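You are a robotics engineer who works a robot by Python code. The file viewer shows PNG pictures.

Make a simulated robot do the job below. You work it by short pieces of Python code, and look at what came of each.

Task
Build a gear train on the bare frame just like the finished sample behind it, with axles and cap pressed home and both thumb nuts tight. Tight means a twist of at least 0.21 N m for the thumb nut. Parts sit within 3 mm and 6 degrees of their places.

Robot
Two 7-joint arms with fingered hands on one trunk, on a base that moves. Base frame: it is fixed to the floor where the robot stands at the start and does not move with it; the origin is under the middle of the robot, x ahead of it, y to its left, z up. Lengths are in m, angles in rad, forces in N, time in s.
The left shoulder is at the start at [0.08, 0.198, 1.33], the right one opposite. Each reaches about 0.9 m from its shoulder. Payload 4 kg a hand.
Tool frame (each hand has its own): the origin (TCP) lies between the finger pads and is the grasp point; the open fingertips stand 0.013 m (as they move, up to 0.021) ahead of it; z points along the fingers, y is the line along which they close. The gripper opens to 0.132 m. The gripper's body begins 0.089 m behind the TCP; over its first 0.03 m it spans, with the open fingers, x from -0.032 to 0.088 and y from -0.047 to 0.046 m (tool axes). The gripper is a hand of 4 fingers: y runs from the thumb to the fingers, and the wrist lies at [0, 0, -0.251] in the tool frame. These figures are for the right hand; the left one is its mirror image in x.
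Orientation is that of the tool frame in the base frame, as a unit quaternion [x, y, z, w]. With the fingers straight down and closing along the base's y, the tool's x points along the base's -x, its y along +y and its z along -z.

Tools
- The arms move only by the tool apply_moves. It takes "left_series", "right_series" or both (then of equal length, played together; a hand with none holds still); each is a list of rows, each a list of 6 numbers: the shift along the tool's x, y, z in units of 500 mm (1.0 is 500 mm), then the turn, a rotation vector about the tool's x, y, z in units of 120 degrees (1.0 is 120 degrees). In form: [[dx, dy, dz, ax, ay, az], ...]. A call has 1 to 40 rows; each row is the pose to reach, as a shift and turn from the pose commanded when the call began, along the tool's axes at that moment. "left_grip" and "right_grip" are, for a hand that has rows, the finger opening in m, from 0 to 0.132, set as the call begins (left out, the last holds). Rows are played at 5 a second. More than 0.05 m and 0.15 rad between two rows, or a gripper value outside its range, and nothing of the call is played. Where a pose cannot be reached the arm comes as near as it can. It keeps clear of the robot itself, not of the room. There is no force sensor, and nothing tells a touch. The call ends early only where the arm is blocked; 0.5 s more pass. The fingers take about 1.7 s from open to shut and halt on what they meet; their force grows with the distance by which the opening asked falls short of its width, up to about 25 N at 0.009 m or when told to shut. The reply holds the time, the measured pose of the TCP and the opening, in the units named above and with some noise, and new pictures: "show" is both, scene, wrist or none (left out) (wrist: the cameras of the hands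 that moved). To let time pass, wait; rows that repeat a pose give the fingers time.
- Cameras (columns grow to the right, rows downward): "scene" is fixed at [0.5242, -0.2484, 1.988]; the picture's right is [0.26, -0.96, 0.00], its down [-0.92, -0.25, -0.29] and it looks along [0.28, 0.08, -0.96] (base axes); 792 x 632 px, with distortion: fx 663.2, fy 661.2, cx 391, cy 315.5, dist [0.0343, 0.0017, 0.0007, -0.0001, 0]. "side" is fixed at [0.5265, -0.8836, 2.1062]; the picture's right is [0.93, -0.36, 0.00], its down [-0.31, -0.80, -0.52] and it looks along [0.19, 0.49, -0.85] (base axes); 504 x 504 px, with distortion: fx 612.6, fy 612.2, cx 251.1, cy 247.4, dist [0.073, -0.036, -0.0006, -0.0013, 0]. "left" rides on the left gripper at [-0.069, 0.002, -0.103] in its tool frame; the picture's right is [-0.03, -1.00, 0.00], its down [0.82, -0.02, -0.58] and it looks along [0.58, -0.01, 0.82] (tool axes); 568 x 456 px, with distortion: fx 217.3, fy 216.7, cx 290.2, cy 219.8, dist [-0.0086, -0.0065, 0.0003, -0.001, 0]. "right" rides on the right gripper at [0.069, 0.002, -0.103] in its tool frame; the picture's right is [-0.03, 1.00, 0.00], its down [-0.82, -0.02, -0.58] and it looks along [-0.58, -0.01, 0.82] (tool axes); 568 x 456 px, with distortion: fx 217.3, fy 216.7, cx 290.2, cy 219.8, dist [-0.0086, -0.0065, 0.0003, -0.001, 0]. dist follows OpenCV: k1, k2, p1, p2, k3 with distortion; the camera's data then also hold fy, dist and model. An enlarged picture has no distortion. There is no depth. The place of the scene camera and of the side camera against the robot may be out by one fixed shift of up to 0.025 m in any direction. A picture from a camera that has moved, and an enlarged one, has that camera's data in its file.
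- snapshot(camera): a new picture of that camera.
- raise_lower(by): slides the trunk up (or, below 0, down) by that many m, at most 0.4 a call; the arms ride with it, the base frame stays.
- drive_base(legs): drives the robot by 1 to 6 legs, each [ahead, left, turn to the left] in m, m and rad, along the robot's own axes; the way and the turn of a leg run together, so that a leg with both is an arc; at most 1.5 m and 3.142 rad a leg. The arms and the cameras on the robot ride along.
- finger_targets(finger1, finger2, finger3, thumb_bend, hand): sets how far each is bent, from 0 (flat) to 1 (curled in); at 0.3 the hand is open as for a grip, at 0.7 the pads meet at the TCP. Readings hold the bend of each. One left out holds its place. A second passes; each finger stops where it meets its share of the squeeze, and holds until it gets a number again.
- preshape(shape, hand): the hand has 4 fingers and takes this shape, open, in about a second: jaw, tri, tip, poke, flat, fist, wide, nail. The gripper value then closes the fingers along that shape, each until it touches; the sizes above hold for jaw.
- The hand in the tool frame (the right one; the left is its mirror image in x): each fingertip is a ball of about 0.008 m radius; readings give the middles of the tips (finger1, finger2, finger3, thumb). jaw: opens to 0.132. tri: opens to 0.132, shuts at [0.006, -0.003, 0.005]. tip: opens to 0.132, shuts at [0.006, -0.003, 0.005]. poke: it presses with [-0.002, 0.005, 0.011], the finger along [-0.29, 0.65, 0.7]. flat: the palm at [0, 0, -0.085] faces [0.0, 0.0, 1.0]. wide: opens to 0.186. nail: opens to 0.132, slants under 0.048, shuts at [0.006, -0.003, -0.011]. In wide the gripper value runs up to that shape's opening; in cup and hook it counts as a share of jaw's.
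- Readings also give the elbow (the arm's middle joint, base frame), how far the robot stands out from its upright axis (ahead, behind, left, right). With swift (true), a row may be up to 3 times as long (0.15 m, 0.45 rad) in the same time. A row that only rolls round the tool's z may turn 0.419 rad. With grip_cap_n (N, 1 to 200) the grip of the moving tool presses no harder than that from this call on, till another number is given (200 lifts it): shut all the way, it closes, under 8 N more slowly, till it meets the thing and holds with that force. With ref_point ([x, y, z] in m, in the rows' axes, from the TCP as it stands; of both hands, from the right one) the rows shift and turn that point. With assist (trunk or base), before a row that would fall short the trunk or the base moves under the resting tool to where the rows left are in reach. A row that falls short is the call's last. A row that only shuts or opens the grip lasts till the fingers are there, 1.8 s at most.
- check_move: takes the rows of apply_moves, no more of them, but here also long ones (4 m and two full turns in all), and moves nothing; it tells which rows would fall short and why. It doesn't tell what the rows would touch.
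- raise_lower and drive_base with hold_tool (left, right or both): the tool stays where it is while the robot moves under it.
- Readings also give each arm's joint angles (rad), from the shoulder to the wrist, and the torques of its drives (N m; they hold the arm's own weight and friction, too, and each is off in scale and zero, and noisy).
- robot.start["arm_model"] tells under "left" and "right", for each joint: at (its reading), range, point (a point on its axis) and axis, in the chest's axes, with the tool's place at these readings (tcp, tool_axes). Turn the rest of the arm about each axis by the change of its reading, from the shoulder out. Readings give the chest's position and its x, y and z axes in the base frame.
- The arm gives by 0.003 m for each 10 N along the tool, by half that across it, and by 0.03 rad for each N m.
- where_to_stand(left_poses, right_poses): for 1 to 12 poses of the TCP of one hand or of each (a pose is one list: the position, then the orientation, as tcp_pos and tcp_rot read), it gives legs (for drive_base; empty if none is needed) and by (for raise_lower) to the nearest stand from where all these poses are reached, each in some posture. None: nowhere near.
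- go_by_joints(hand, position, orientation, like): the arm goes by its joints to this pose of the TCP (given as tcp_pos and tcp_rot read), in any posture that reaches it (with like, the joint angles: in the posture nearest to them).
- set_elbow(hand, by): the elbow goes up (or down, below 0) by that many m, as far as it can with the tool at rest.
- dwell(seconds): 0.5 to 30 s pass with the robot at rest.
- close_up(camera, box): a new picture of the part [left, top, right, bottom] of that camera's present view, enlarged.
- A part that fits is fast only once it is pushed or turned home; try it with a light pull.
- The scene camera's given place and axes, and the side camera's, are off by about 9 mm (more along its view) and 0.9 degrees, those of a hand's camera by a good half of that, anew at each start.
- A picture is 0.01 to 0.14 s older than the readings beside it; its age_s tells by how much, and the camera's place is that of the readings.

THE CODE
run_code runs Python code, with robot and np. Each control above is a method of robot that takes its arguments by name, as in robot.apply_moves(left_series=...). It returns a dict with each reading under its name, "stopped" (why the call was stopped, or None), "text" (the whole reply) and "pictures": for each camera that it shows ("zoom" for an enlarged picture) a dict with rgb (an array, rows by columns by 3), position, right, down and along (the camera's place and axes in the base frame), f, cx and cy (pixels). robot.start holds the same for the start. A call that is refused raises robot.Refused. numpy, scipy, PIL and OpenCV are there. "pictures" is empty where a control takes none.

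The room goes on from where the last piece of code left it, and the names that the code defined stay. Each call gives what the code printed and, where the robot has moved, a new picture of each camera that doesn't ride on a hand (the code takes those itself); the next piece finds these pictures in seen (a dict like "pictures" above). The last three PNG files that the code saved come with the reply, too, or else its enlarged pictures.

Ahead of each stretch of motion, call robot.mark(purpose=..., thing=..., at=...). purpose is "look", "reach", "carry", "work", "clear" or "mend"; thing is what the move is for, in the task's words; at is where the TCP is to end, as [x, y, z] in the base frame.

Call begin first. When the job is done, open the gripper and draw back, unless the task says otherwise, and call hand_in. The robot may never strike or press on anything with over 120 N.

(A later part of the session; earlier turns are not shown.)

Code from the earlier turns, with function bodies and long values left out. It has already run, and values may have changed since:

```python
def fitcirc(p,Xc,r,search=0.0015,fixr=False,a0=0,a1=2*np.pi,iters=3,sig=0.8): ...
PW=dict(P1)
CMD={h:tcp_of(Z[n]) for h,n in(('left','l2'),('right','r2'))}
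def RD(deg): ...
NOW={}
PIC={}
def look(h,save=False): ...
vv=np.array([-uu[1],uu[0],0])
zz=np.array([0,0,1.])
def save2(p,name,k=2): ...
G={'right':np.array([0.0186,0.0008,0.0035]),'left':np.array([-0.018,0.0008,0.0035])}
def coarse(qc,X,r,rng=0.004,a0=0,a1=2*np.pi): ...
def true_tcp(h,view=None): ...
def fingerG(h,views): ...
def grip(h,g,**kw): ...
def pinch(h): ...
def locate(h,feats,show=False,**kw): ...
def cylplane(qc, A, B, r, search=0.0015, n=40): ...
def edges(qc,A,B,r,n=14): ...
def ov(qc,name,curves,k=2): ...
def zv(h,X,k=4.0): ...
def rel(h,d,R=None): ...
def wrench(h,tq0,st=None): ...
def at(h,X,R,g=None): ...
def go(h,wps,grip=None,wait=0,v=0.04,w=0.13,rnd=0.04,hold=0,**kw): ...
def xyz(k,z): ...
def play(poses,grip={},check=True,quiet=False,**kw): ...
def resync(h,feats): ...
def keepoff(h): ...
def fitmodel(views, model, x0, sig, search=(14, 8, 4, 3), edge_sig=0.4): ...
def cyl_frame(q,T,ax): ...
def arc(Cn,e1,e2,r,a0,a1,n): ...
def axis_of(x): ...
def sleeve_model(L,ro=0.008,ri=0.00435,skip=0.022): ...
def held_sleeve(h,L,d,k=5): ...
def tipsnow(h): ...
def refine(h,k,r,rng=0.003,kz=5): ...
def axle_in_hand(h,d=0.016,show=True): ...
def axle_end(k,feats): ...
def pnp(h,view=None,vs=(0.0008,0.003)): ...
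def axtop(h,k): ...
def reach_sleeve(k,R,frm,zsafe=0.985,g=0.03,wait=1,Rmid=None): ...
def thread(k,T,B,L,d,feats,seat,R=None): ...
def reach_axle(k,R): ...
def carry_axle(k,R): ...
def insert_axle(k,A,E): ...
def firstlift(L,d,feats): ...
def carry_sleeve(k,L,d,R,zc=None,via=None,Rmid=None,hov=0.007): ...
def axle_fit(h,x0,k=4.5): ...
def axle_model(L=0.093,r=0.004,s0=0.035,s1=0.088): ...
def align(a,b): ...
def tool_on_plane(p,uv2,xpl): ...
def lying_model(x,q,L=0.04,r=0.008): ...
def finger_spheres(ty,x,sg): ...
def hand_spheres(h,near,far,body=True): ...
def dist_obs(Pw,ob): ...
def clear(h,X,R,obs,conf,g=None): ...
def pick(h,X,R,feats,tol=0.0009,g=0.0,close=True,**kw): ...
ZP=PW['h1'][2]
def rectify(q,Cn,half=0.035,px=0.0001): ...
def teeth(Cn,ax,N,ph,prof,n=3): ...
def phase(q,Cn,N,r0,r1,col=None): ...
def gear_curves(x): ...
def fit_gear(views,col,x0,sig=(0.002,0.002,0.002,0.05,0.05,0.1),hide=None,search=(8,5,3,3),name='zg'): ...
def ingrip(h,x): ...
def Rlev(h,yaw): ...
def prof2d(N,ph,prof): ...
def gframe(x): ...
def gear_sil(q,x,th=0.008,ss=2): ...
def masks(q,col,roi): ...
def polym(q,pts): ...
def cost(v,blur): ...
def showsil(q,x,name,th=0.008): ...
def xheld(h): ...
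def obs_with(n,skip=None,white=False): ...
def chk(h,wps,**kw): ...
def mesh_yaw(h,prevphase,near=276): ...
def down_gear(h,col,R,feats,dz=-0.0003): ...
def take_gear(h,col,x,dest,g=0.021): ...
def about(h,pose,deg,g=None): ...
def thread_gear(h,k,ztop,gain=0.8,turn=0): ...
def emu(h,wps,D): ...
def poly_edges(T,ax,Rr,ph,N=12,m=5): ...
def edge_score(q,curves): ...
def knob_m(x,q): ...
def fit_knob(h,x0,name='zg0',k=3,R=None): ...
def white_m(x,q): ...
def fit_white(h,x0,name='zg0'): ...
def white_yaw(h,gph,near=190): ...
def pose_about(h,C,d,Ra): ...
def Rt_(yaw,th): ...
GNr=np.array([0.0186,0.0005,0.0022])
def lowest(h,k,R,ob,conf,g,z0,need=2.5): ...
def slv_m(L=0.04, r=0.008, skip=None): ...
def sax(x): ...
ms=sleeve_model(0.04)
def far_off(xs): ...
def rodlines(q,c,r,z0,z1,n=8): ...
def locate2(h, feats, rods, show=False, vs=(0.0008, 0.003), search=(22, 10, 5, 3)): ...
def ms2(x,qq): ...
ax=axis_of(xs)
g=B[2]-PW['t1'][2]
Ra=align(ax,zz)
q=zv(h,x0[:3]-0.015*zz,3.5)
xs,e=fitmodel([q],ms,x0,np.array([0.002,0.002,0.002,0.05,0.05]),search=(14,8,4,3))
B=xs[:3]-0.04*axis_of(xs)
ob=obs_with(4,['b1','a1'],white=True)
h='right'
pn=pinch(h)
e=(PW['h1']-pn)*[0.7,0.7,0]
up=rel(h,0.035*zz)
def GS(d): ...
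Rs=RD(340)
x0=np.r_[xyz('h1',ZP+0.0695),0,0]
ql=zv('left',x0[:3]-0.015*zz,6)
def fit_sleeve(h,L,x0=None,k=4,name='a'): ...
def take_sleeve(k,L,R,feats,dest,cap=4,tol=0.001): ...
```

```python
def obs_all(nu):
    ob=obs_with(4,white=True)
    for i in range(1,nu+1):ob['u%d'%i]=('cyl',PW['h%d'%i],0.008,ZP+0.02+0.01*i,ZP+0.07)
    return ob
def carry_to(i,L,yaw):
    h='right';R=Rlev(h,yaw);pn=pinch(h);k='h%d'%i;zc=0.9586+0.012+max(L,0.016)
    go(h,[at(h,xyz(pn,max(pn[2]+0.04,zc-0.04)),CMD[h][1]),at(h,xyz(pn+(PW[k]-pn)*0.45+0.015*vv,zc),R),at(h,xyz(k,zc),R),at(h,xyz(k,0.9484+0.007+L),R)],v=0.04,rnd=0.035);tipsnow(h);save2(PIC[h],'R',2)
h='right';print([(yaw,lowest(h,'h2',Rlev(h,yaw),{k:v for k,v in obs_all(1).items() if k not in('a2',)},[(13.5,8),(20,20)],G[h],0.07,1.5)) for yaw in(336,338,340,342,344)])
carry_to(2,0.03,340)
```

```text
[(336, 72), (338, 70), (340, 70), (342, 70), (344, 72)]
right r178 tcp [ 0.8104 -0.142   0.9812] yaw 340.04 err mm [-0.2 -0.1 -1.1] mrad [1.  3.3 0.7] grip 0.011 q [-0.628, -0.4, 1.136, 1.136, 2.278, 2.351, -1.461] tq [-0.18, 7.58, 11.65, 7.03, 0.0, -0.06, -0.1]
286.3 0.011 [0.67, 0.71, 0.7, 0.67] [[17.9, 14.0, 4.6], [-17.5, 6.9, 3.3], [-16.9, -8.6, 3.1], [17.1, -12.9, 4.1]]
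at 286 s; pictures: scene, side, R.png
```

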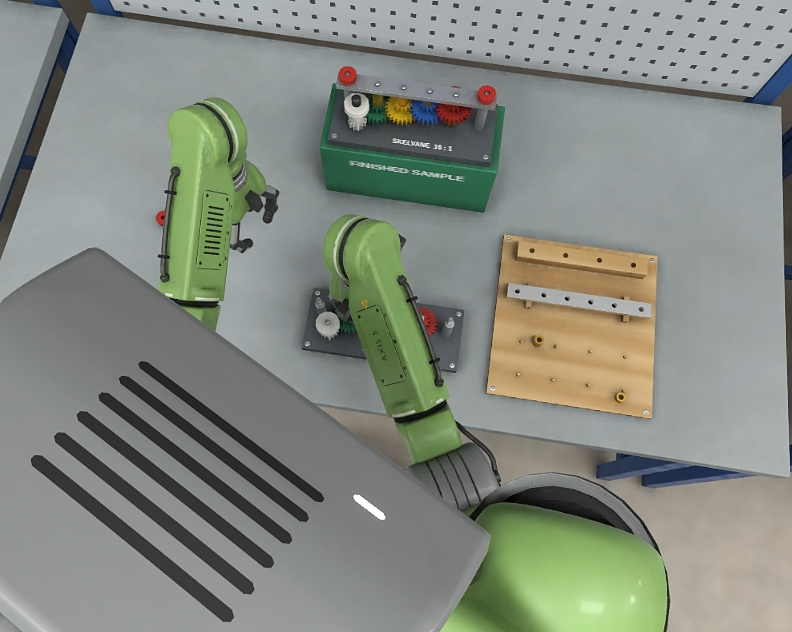

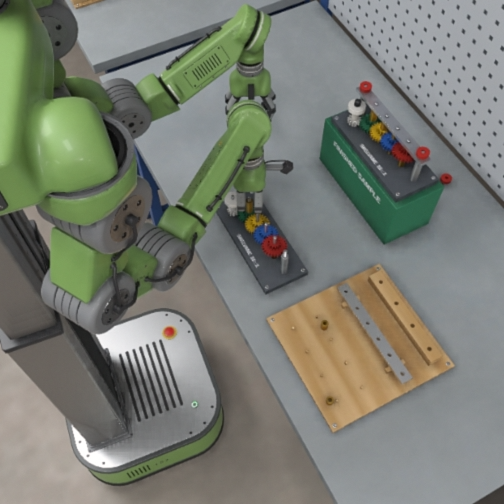

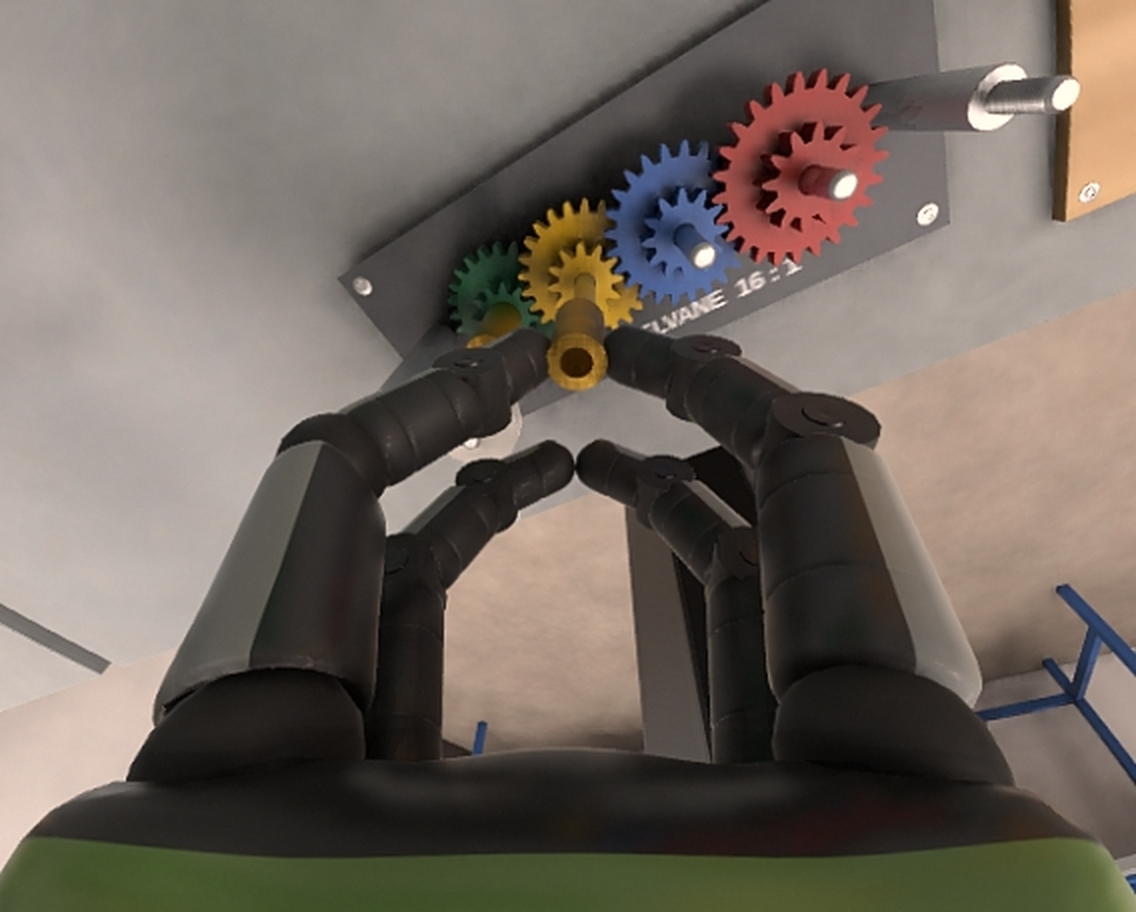

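```python
def thread_sleeve(i,L,feats,rods,ztop=0.0715):
    h='right';k='t%d'%i
    locate2(h,feats,rods);keepoff(h);x=fit_sleeve(h,L);ingrip(h,np.r_[x,0]);ax=axis_of(x);B=x[:3]-L*ax;print('B-tip',(B-PW[k])*1000)
    look('left');locate2('left',['f_sBL','f_sBR'],[('postL',8,10,60),('h%d'%i,4,22+10*i,72)]);ql=zv('left',B,6);ov(ql,'b',sleeve_model(L,skip=0.005)(x,ql))
    return x,ax,B
x,ax,B=thread_sleeve(2,0.03,['f_sBL','f_sFR','b_sFL','t3','t4'],[('postR',8,35,65),('h3',4,55,72),('h2',4,44,58)])
```

```text
{'f_sBL': (0.9, -2.1), 'f_sFR': (1.0, -1.0), 'b_sFL': (1.0, -0.5)}
pnp r178 3 [-1.79  1.22  0.02 -1.42  2.34  0.04] res 0.9
locate2 right [-1.41  1.98  0.27  2.08  1.23 -0.48] px res [np.float64(-1.4), np.float64(0.2), np.float64(-0.1)] [ 0.8095 -0.1403  0.982 ]
sleeve top [ 0.827  -0.1479  0.9844] tilt [ 0.5 -0.1] res 0.23 tool [19.05  1.14 -2.41]
in tool [19.05  1.14 -2.41] axis [ 0.6  -1.24] dph -10.1
B-tip [0.6355 1.1789 6.0716]
{'f_sBL': (-0.6, -2.6)}
pnp l179 1 [-0.09 -0.87  0.04  3.86 -0.36  0.09] res 0.1
locate2 left [-0.11 -0.85  0.27  3.85 -0.21 -0.56] px res [np.float64(0.2), np.float64(-0.0)] [0.897  0.075  1.0029]
at 286 s; pictures: a.png, b.png
```

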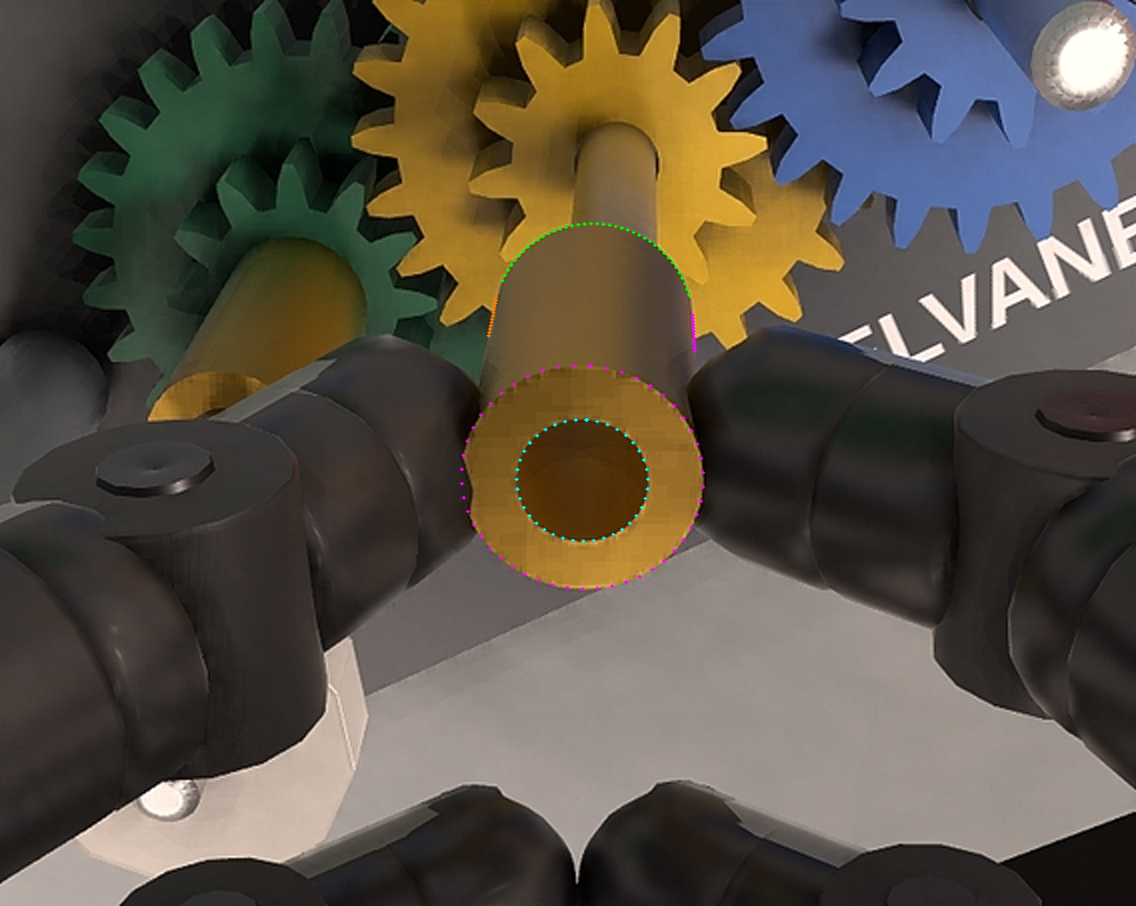

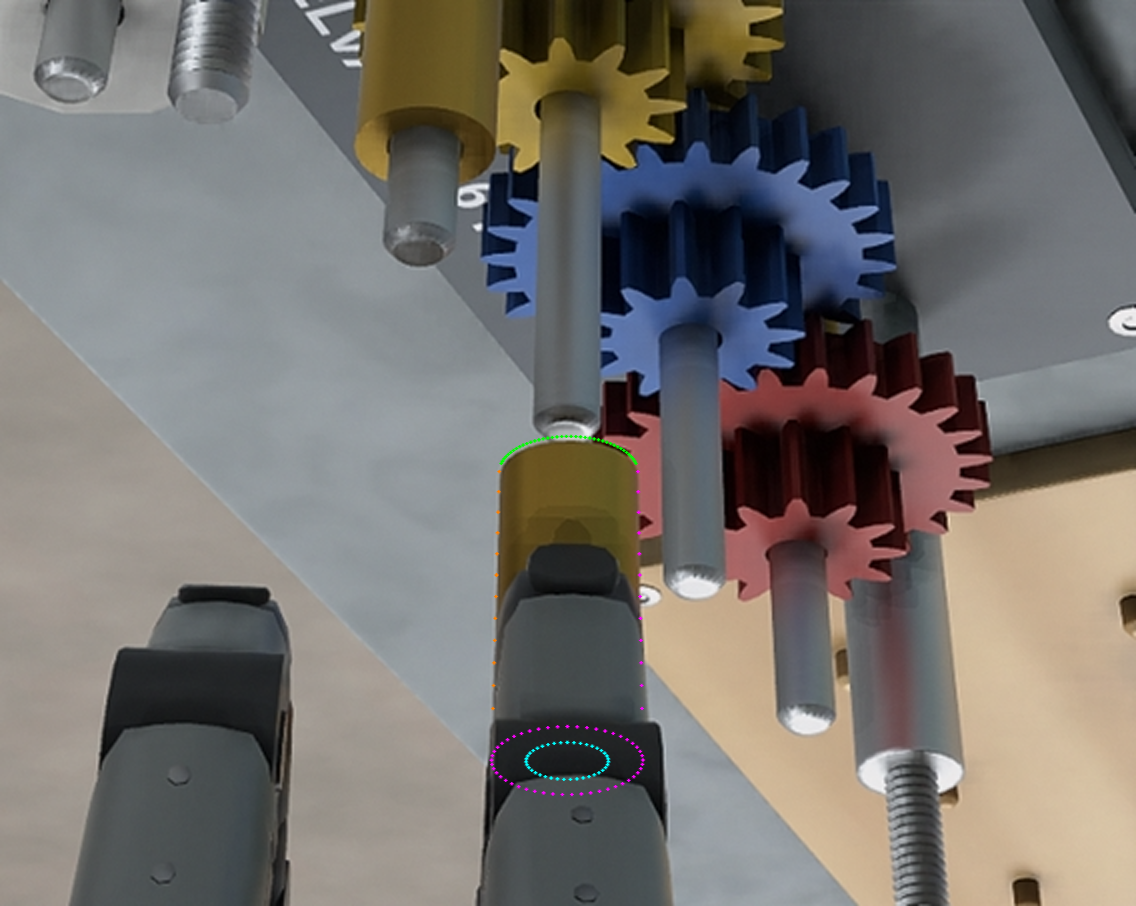

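```python
def lead_down(i,L,x,ax,B,ztop=0.0715,gain=0.85):
    h='right';k='t%d'%i;e=(PW[k]-B)*[gain,gain,0];g=B[2]-PW[k][2];Ra=align(ax,zz);dE=x[2]-ZP-ztop
    dzs=[g-0.004,g-0.001,g+0.003]+[d for d in(g+0.009,g+0.018,g+0.028) if d<dE-0.003]+[dE]
    play({h:[pose_about(h,B,e-dz*zz,Ra) for dz in dzs]});tipsnow(h);save2(PIC[h],'R',2)
def check_on(i,L,feats,rods):
    h='right';locate2(h,feats,rods);keepoff(h);x0=xheld(h)[:5];q=zv(h,x0[:3],4)
    m=lambda x,q:[c for j,c in enumerate(sleeve_model(L,skip=1)(x,q)) if j!=1]
    x,e=fitmodel([q],m,x0,np.array([0.002,0.002,0.001,0.02,0.02]),search=(10,6,4,3));ov(q,'a',m(x,q));print('top-axle',((x[:3]-PW['h%d'%i])*1000).round(1),np.degrees(x[3:]).round(1));return x
lead_down(2,0.03,x,ax,B)
x=check_on(2,0.03,['f_sBL','f_sFR','b_sFL'],[('postR',8,35,65),('h3',4,55,72),('h4',4,64,76)])
```

```text
right r180 tcp [ 0.8092 -0.1425  0.9382] yaw 340.02 err mm [-0.6  0.4  0.7] mrad [-4.5  0.9  0.3] grip 0.0109 q [-0.635, -0.363, 0.998, 1.15, 2.367, 2.194, -1.356] tq [-0.44, 7.74, 10.76, 6.67, 0.05, -0.18, 0.02]
288.1 0.0109 [0.67, 0.71, 0.7, 0.67] [[17.9, 14.0, 4.6], [-17.5, 6.9, 3.3], [-16.9, -8.6, 3.1], [17.1, -12.9, 4.1]]
{'f_sBL': (0.5, -2.2), 'f_sFR': (0.4, -0.8)}
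pnp r180 2 [-0.64  0.86 -0.46 -1.64 -1.51 -2.06] res 0.1
locate2 right [-1.37  1.24 -0.21  0.5   0.87 -1.17] px res [np.float64(-1.1), np.float64(-0.3), np.float64(0.2)] [ 0.8089 -0.141   0.939 ]
top-axle [ 0.3  0.3 73.5] [-0.1  0.1]
at 288 s; pictures: scene, side, R.png, a.png
```

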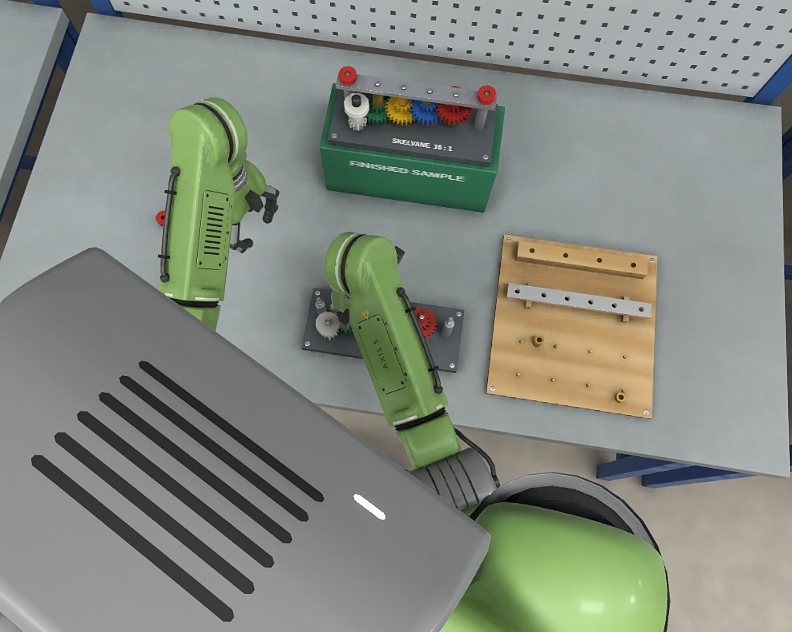

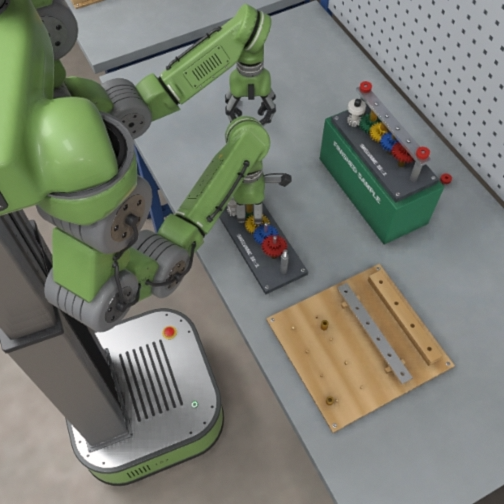

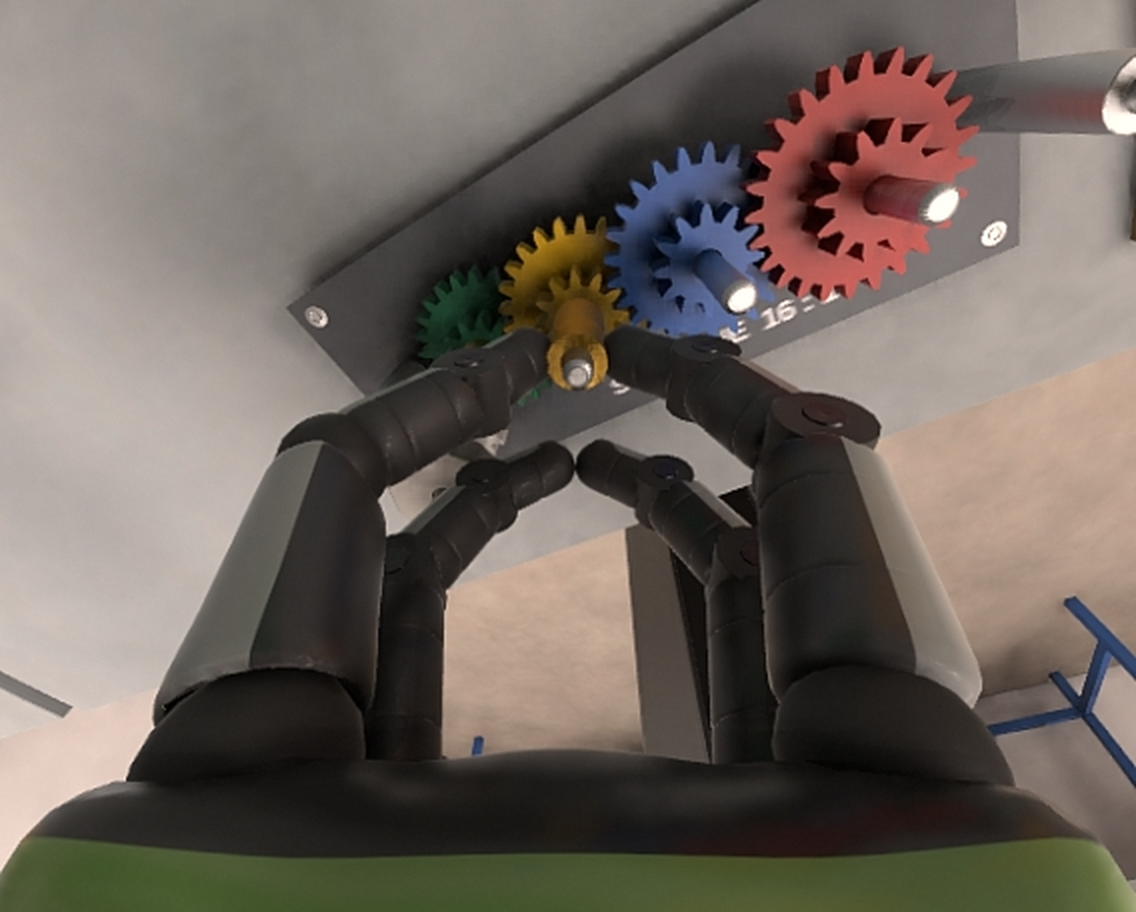

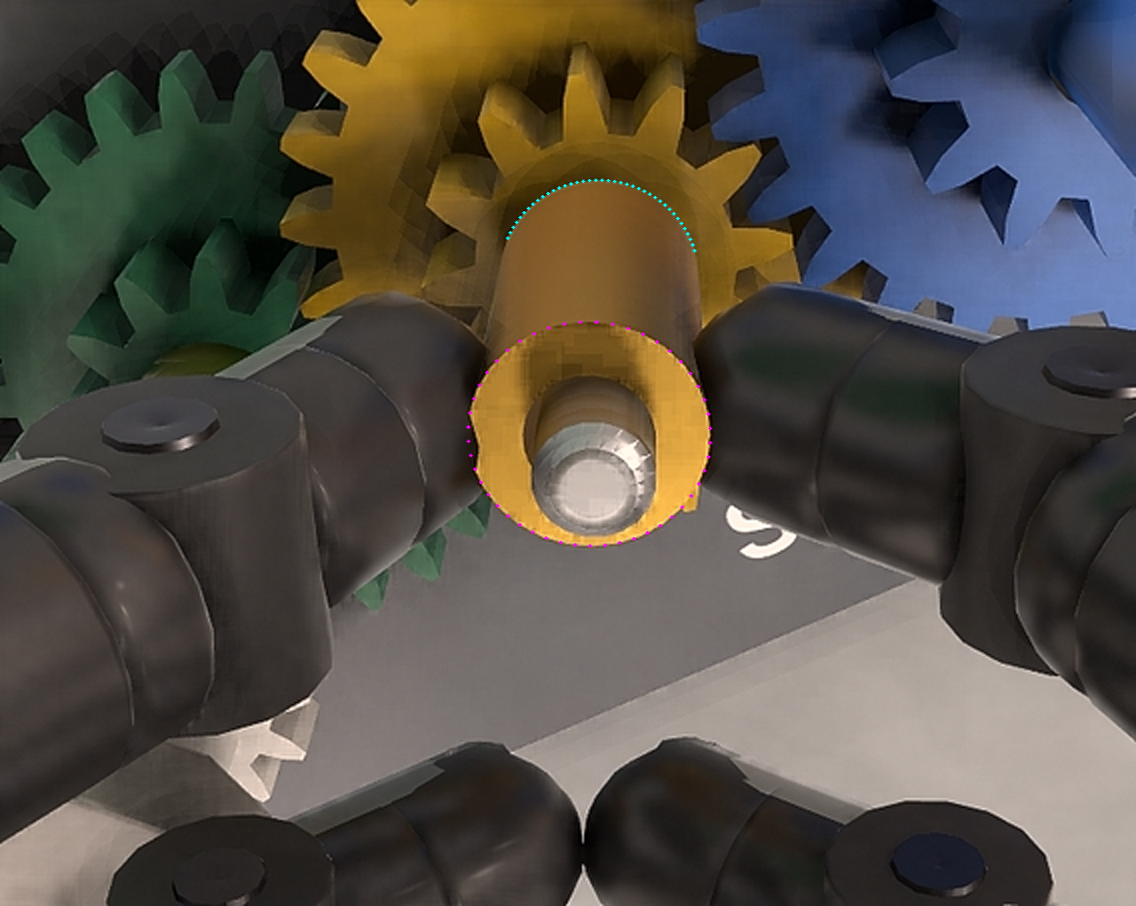

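```python
def leave_to(k,d,R,zs=0.98):
    h='right';robot.mark(purpose='clear',thing='spacer sleeve',at=list(CMD[h][0]+0.035*zz))
    grip(h,0.025);up=rel(h,0.035*zz);pn=pinch(h);G[h]=GS(d)
    robot.mark(purpose='reach',thing='spacer sleeve',at=list(at(h,PW[k],R)[0]))
    go(h,[up,at(h,xyz([0.86,-0.30],zs),R),at(h,xyz(PW[k]+[0,0.025,0],0.94),R),at(h,PW[k]+0.02*zz,R)],grip=0.028,rnd=0.035);save2(PIC[h],'R',2)
leave_to('sB',0.0035,Rs)
locate('right',['sB','br1','br2','br3','b_sFL','f_sBR']);keepoff('right')
x=take_sleeve('sB',0.02,Rs,['sB','br1','br2','br3','b_sFL'],at('right',xyz('h3',ZP+0.07),Rs)[0],cap=4,tol=0.0012)
```

```text
right r181 tcp [ 0.8091 -0.1426  0.9383] yaw 340.00 err mm [-0.8  0.2  0.9] mrad [-4.1  0.  -0. ] grip 0.0245 q [-0.635, -0.365, 0.998, 1.152, 2.367, 2.194, -1.356] tq [-0.62, 7.39, 11.06, 6.72, -0.08, -0.12, -0.02]
right r182 tcp [ 0.8553 -0.4288  0.8972] yaw 340.04 err mm [1.2 0.4 0.1] mrad [-2.8  1.   0.7] grip 0.0279 q [0.166, -0.445, 1.019, 1.08, 2.461, 2.03, -2.061] tq [-0.62, 6.31, 10.77, 6.97, -0.01, -0.11, 0.05]
{'sB': (0.4, -1.8), 'br1': (0.9, -1.4), 'b_sFL': (-0.2, -1.5), 'f_sBR': (0.5, -1.0)}
pnp r182 4 [-1.52  0.6   1.41 -0.03 -0.01 -0.29] res 0.5
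true [ 0.8546 -0.4269  0.8964] yaw 340.05 tilt [-1.  -2.6]
right r183 tcp [ 0.852  -0.4304  0.8806] yaw 339.99 err mm [-0.6 -0.7  1.2] mrad [-3.   1.8 -0.2] grip 0.0279 q [0.173, -0.429, 0.974, 1.07, 2.492, 1.97, -2.037] tq [-0.59, 6.54, 10.4, 6.88, 0.01, -0.14, 0.04]
{'sB': (-0.7, -1.3), 'br1': (0.2, -0.8), 'b_sFL': (-1.5, -0.7)}
pnp r183 3 [-1.46 -0.34  1.18  0.07  0.09 -0.84] res 0.2
true [ 0.8522 -0.4289  0.8794] yaw 340.03 tilt [-1.5 -2.7]
miss in tool [ 0.35 -1.73  0.76]
in tool [18.95 -1.23 -0.54] axis [-0.03  0.17] dph -10.0
right r184 tcp [ 0.852  -0.4304  0.8805] yaw 340.00 err mm [-0.6 -0.8  1.2] mrad [-3.2  1.3 -0.1] grip 0.0109 q [0.173, -0.429, 0.972, 1.07, 2.492, 1.97, -2.035] tq [-0.28, 7.04, 10.56, 6.76, -0.05, -0.04, 0.02]
295.3 0.0109 [0.67, 0.71, 0.71, 0.66] [[17.3, 12.7, 5.1], [-18.0, 7.1, 2.8], [-18.1, -7.8, 3.2], [17.2, -14.2, 4.3]]
right r185 tcp [ 0.8525 -0.4304  0.8857] yaw 340.00 err mm [-0.  -0.7  0.4] mrad [-4.6  1.5 -0. ] grip 0.0106 q [0.173, -0.44, 0.99, 1.079, 2.482, 1.991, -2.046] tq [-0.84, 6.77, 10.78, 6.57, -0.08, 0.03, 0.03]
296.5 0.0106 [0.67, 0.71, 0.71, 0.66] [[17.3, 12.7, 5.1], [-18.0, 7.1, 2.8], [-18.1, -7.8, 3.2], [17.2, -14.2, 4.3]]
{'br1': (0.8, -1.7), 'b_sFL': (0.2, -1.5)}
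pnp r185 2 [-1.27  0.78  1.14  0.06 -1.08 -1.86] res 0.1
true [ 0.8519 -0.4286  0.8852] yaw 340.05 tilt [-0.7 -2.8]
sleeve top [ 0.8694 -0.4351  0.8855] tilt [ 0.1 -0.2] res 0.17 tool [18.75  0.15 -0.21]
in tool [18.75  0.15 -0.21] axis [0.14 0.3 ] dph -10.0
at 297 s; pictures: scene, side, R.png, a.png
```

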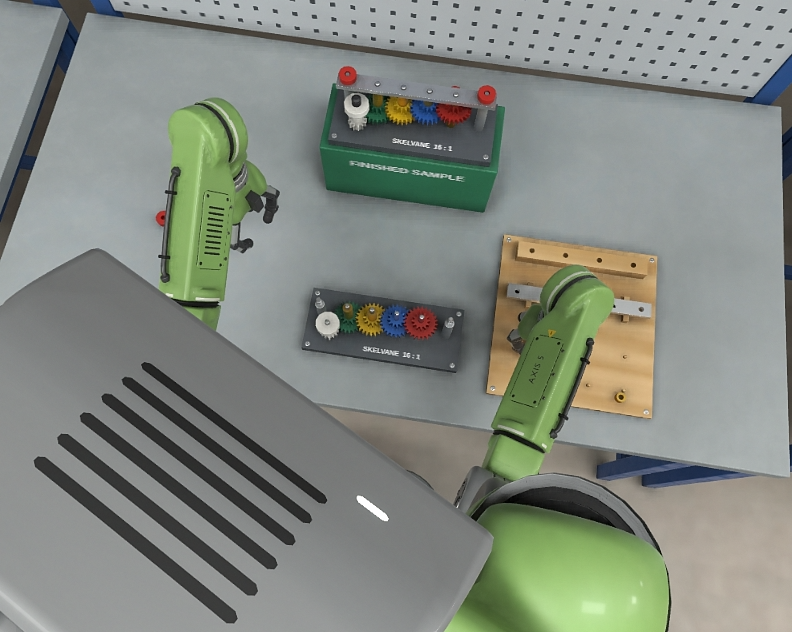

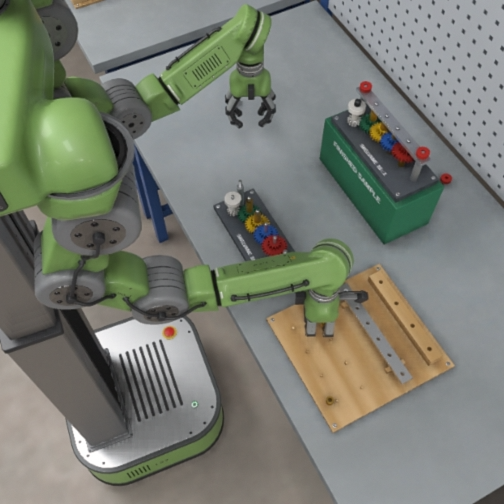

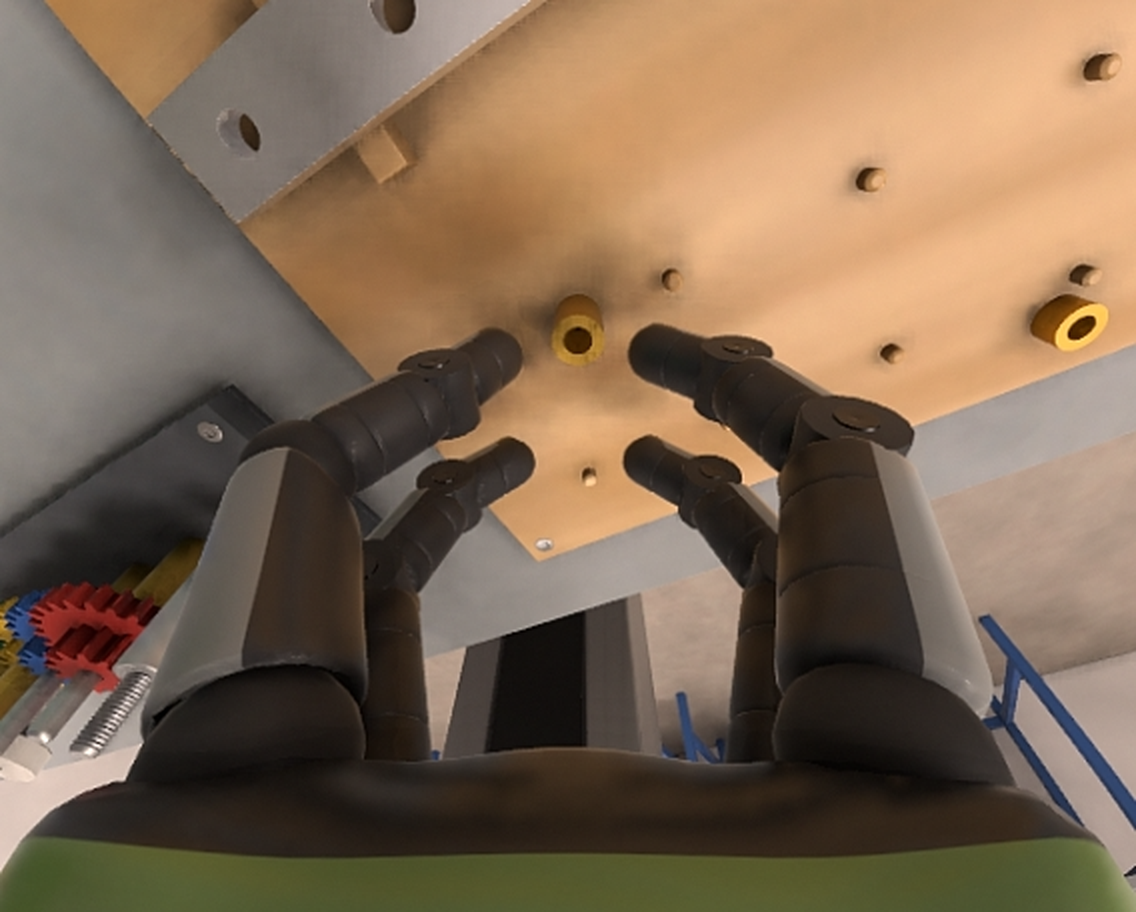

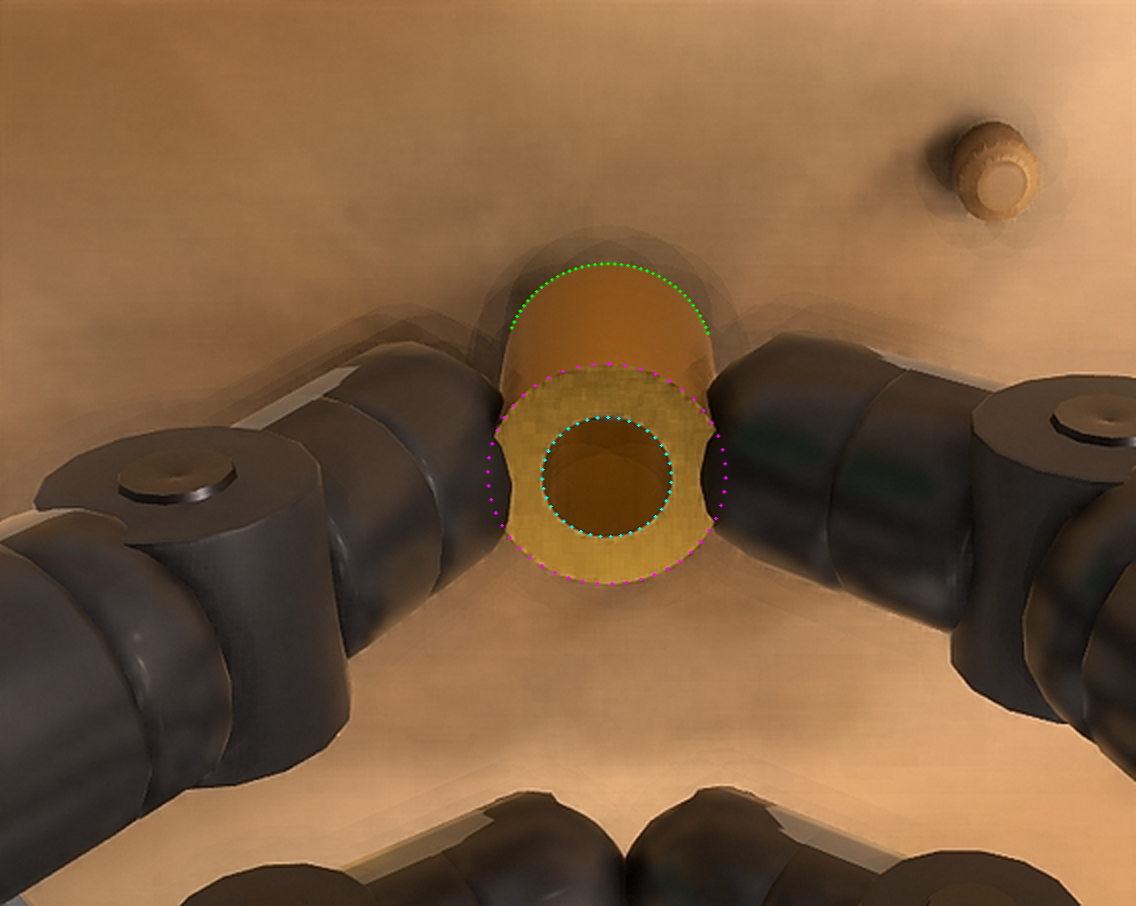

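```python
h='right';print([(yaw,lowest(h,'h3',Rlev(h,yaw),{k:v for k,v in obs_all(2).items() if k not in('a3',)},[(13.5,8),(20,20)],G[h],0.07,1.5)) for yaw in(336,338,340,342,344)])
carry_to(3,0.02,340)
x,ax,B=thread_sleeve(3,0.02,['f_sBL','f_sFR','b_sFL','t4'],[('postR',8,45,66),('h4',4,64,74),('h3',4,52,60)])
```

```text
[(336, 70), (338, 70), (340, 70), (342, 70), (344, 70)]
right r186 tcp [ 0.8115 -0.1847  0.9754] yaw 340.01 err mm [-2.3 -0.3  0.1] mrad [1.1 0.9 0.2] grip 0.0106 q [-0.539, -0.461, 1.127, 1.201, 2.239, 2.382, -1.578] tq [-0.04, 6.56, 10.95, 6.99, 0.06, -0.11, -0.03]
299.3 0.0106 [0.67, 0.71, 0.71, 0.66] [[17.3, 12.7, 5.1], [-18.0, 7.1, 2.8], [-18.1, -7.8, 3.2], [17.2, -14.2, 4.3]]
{'f_sBL': (0.3, -1.2), 'f_sFR': (-0.0, -1.2), 'b_sFL': (-0.1, -0.9)}
pnp r186 3 [-1.51  0.37  0.23 -0.34  1.89 -0.53] res 0.6
locate2 right [-1.38  0.41  0.23 -0.17  1.51 -0.65] px res [np.float64(-0.4), np.float64(0.3), np.float64(-0.0)] [ 0.8115 -0.1834  0.9754]
sleeve top [ 0.8293 -0.19    0.9757] tilt [ 0.3 -0.3] res 0.22 tool [18.91  0.15 -0.26]
in tool [18.91  0.15 -0.26] axis [0.45 0.45] dph -10.1
B-tip [-1.5339 -0.0866  7.3286]
{'f_sBL': (-0.6, -2.5)}
pnp l187 1 [-0.06 -0.85  0.04  3.8  -0.25  0.08] res 0.1
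locate2 left [-0.03 -0.82  0.31  3.83 -0.29 -0.42] px res [np.float64(0.1), np.float64(0.0)] [0.8969 0.0747 1.0029]
at 299 s; pictures: scene, side, R.png, a.png, b.png
```

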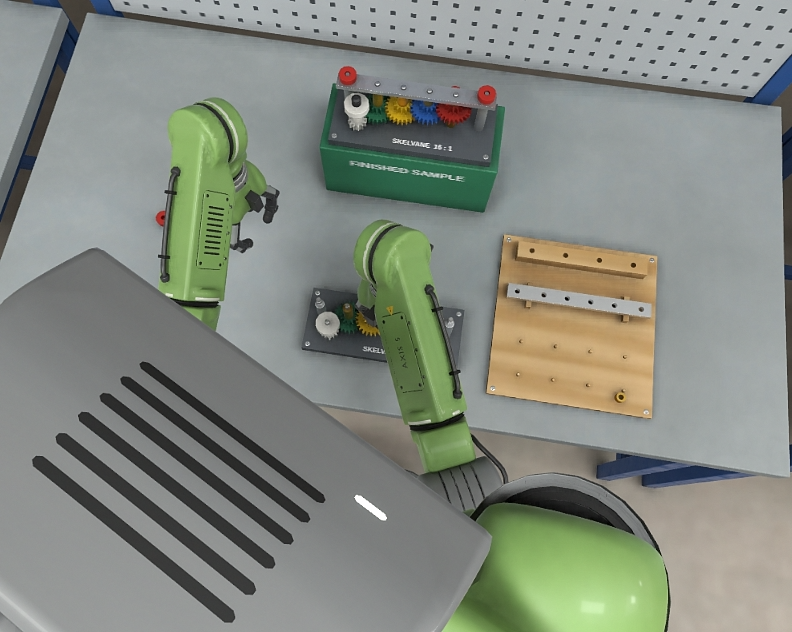

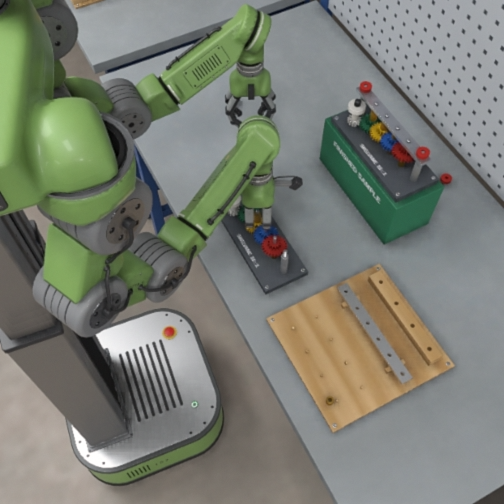

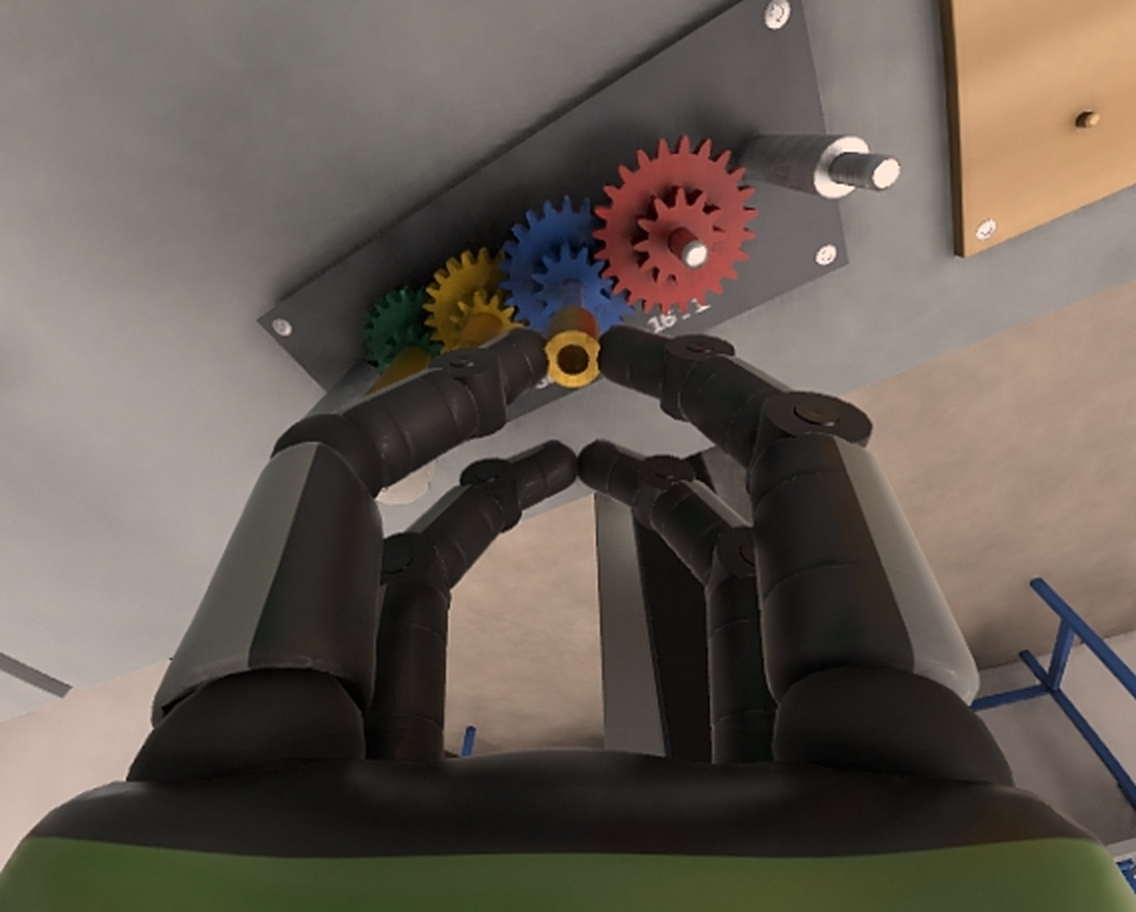

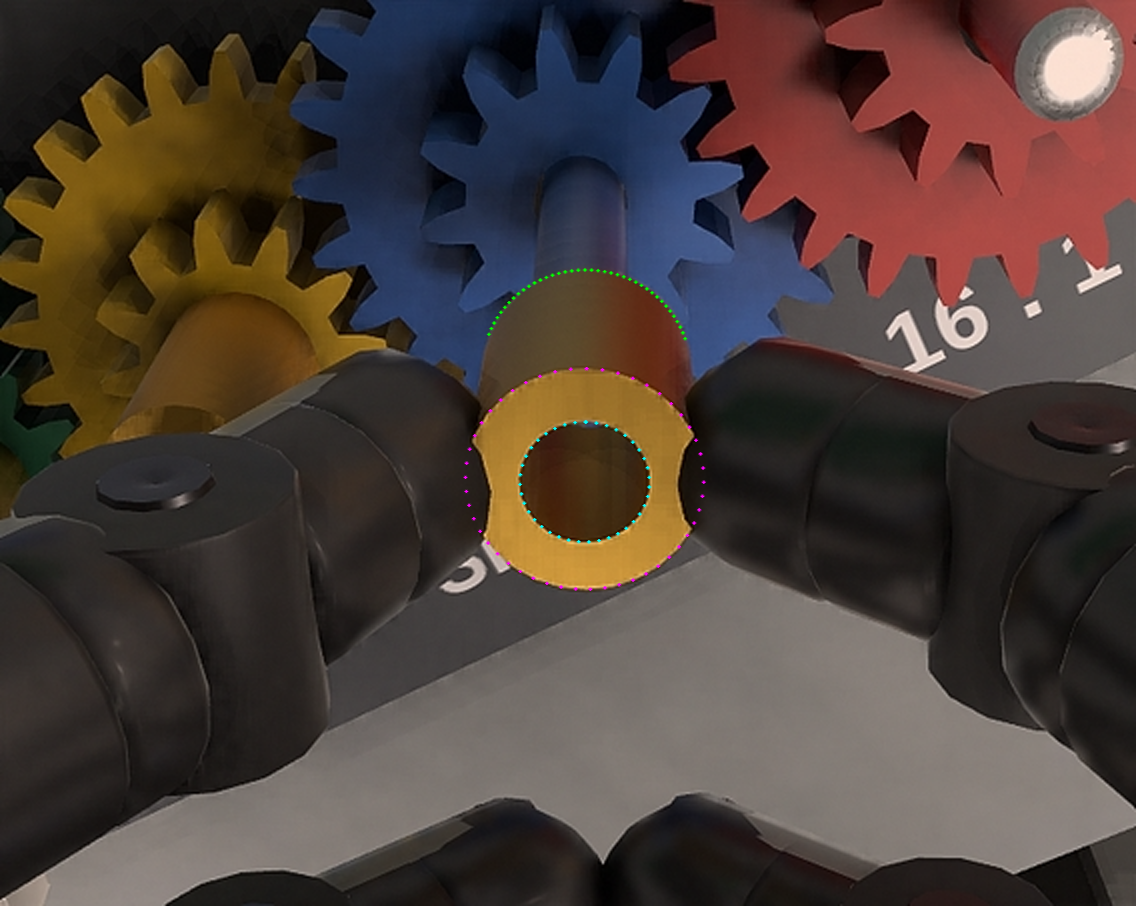

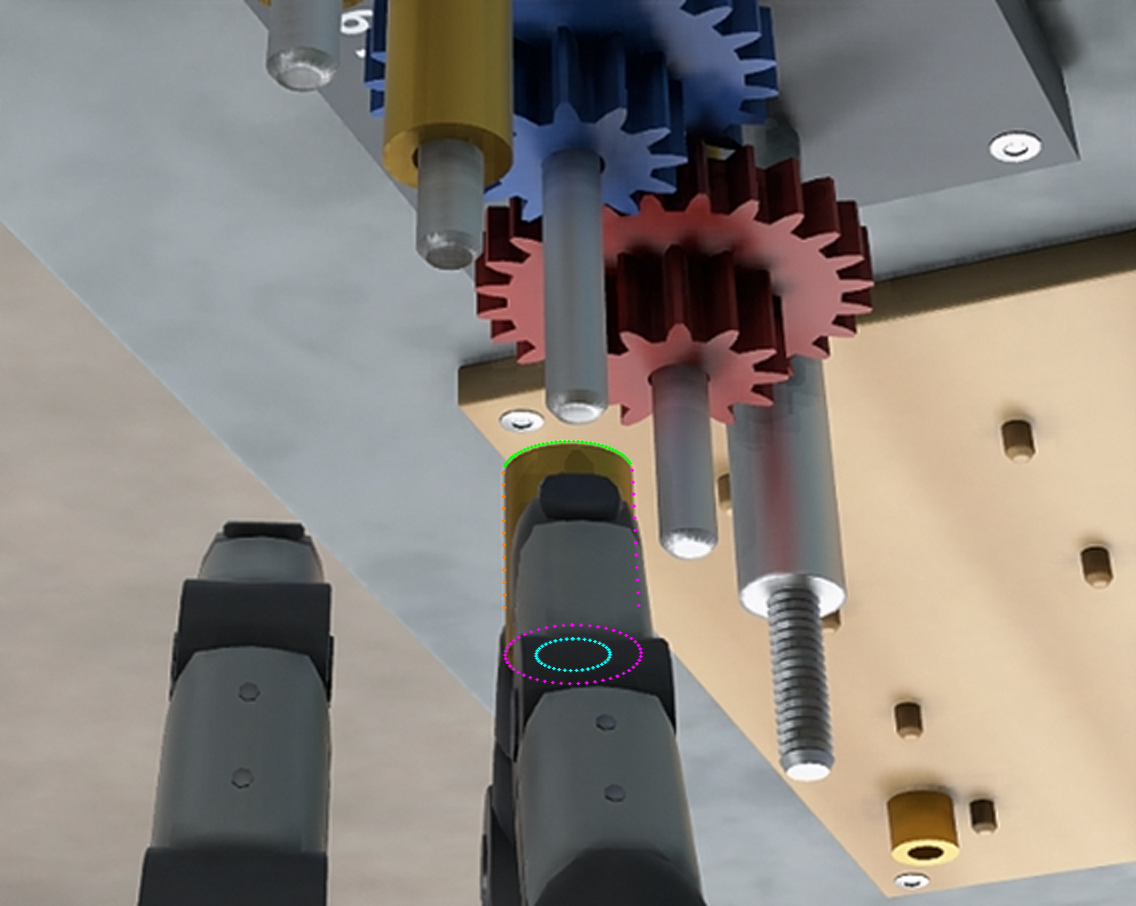

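```python
h='right';lead_down(3,0.02,x,ax,B,ztop=0.071)
x=check_on(3,0.02,['f_sBL','f_sFR','b_sFL','t4'],[('postR',8,45,66),('h4',4,64,74)])
assert np.linalg.norm((x[:3]-PW['h3'])[:2])<0.0012 and x[2]-ZP<0.076
leave_to('sH',0.0,Rs)
locate(h,['sH','b_sFR','br6','br5']);keepoff(h)
```

```text
right r188 tcp [ 0.8132 -0.1849  0.9407] yaw 340.04 err mm [-1.8 -0.7  2. ] mrad [-0.6 -2.   0.8] grip 0.0104 q [-0.545, -0.414, 1.004, 1.204, 2.32, 2.248, -1.484] tq [-0.82, 7.14, 11.06, 7.32, 0.02, -0.35, 0.0]
300.9 0.0104 [0.67, 0.71, 0.71, 0.66] [[17.3, 12.7, 5.1], [-18.0, 7.1, 2.8], [-18.1, -7.8, 3.2], [17.2, -14.2, 4.3]]
{'f_sBL': (-0.5, -1.3), 'f_sFR': (-0.8, -2.5), 'b_sFL': (-0.8, -2.5)}
pnp r188 3 [-2.74  0.01  0.84  0.68  2.22  0.71] res 0.6
locate2 right [-2.44  0.13  0.86  1.4   1.28  0.44] px res [np.float64(-0.8), np.float64(0.4)] [ 0.8136 -0.1826  0.94  ]
top-axle [ 0.4  0.3 72.5] [ 0.1 -0. ]
right r189 tcp [ 0.8134 -0.1845  0.9404] yaw 340.07 err mm [-1.7 -0.3  1.7] mrad [ 0.3 -3.1  1.2] grip 0.026 q [-0.545, -0.414, 1.002, 1.206, 2.321, 2.246, -1.48] tq [-0.31, 6.73, 10.73, 6.73, -0.05, -0.1, -0.01]
right r190 tcp [ 0.7944 -0.5859  0.8929] yaw 339.94 err mm [-1.  -2.9  2.1] mrad [ 1.   2.6 -1. ] grip 0.0296 q [0.642, -0.438, 1.051, 1.023, 2.48, 2.002, -2.522] tq [-0.74, 6.52, 10.92, 7.07, -0.08, -0.08, 0.05]
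{'sH': (-0.0, -1.9), 'b_sFR': (-0.2, -2.5)}
pnp r190 2 [-1.41  0.09  1.71 -0.8  -2.97 -1.76] res 0.3
true [ 0.794  -0.5838  0.8916] yaw 339.93 tilt [-2.1  4.5]
at 306 s; pictures: scene, side, a.png, R.png
```

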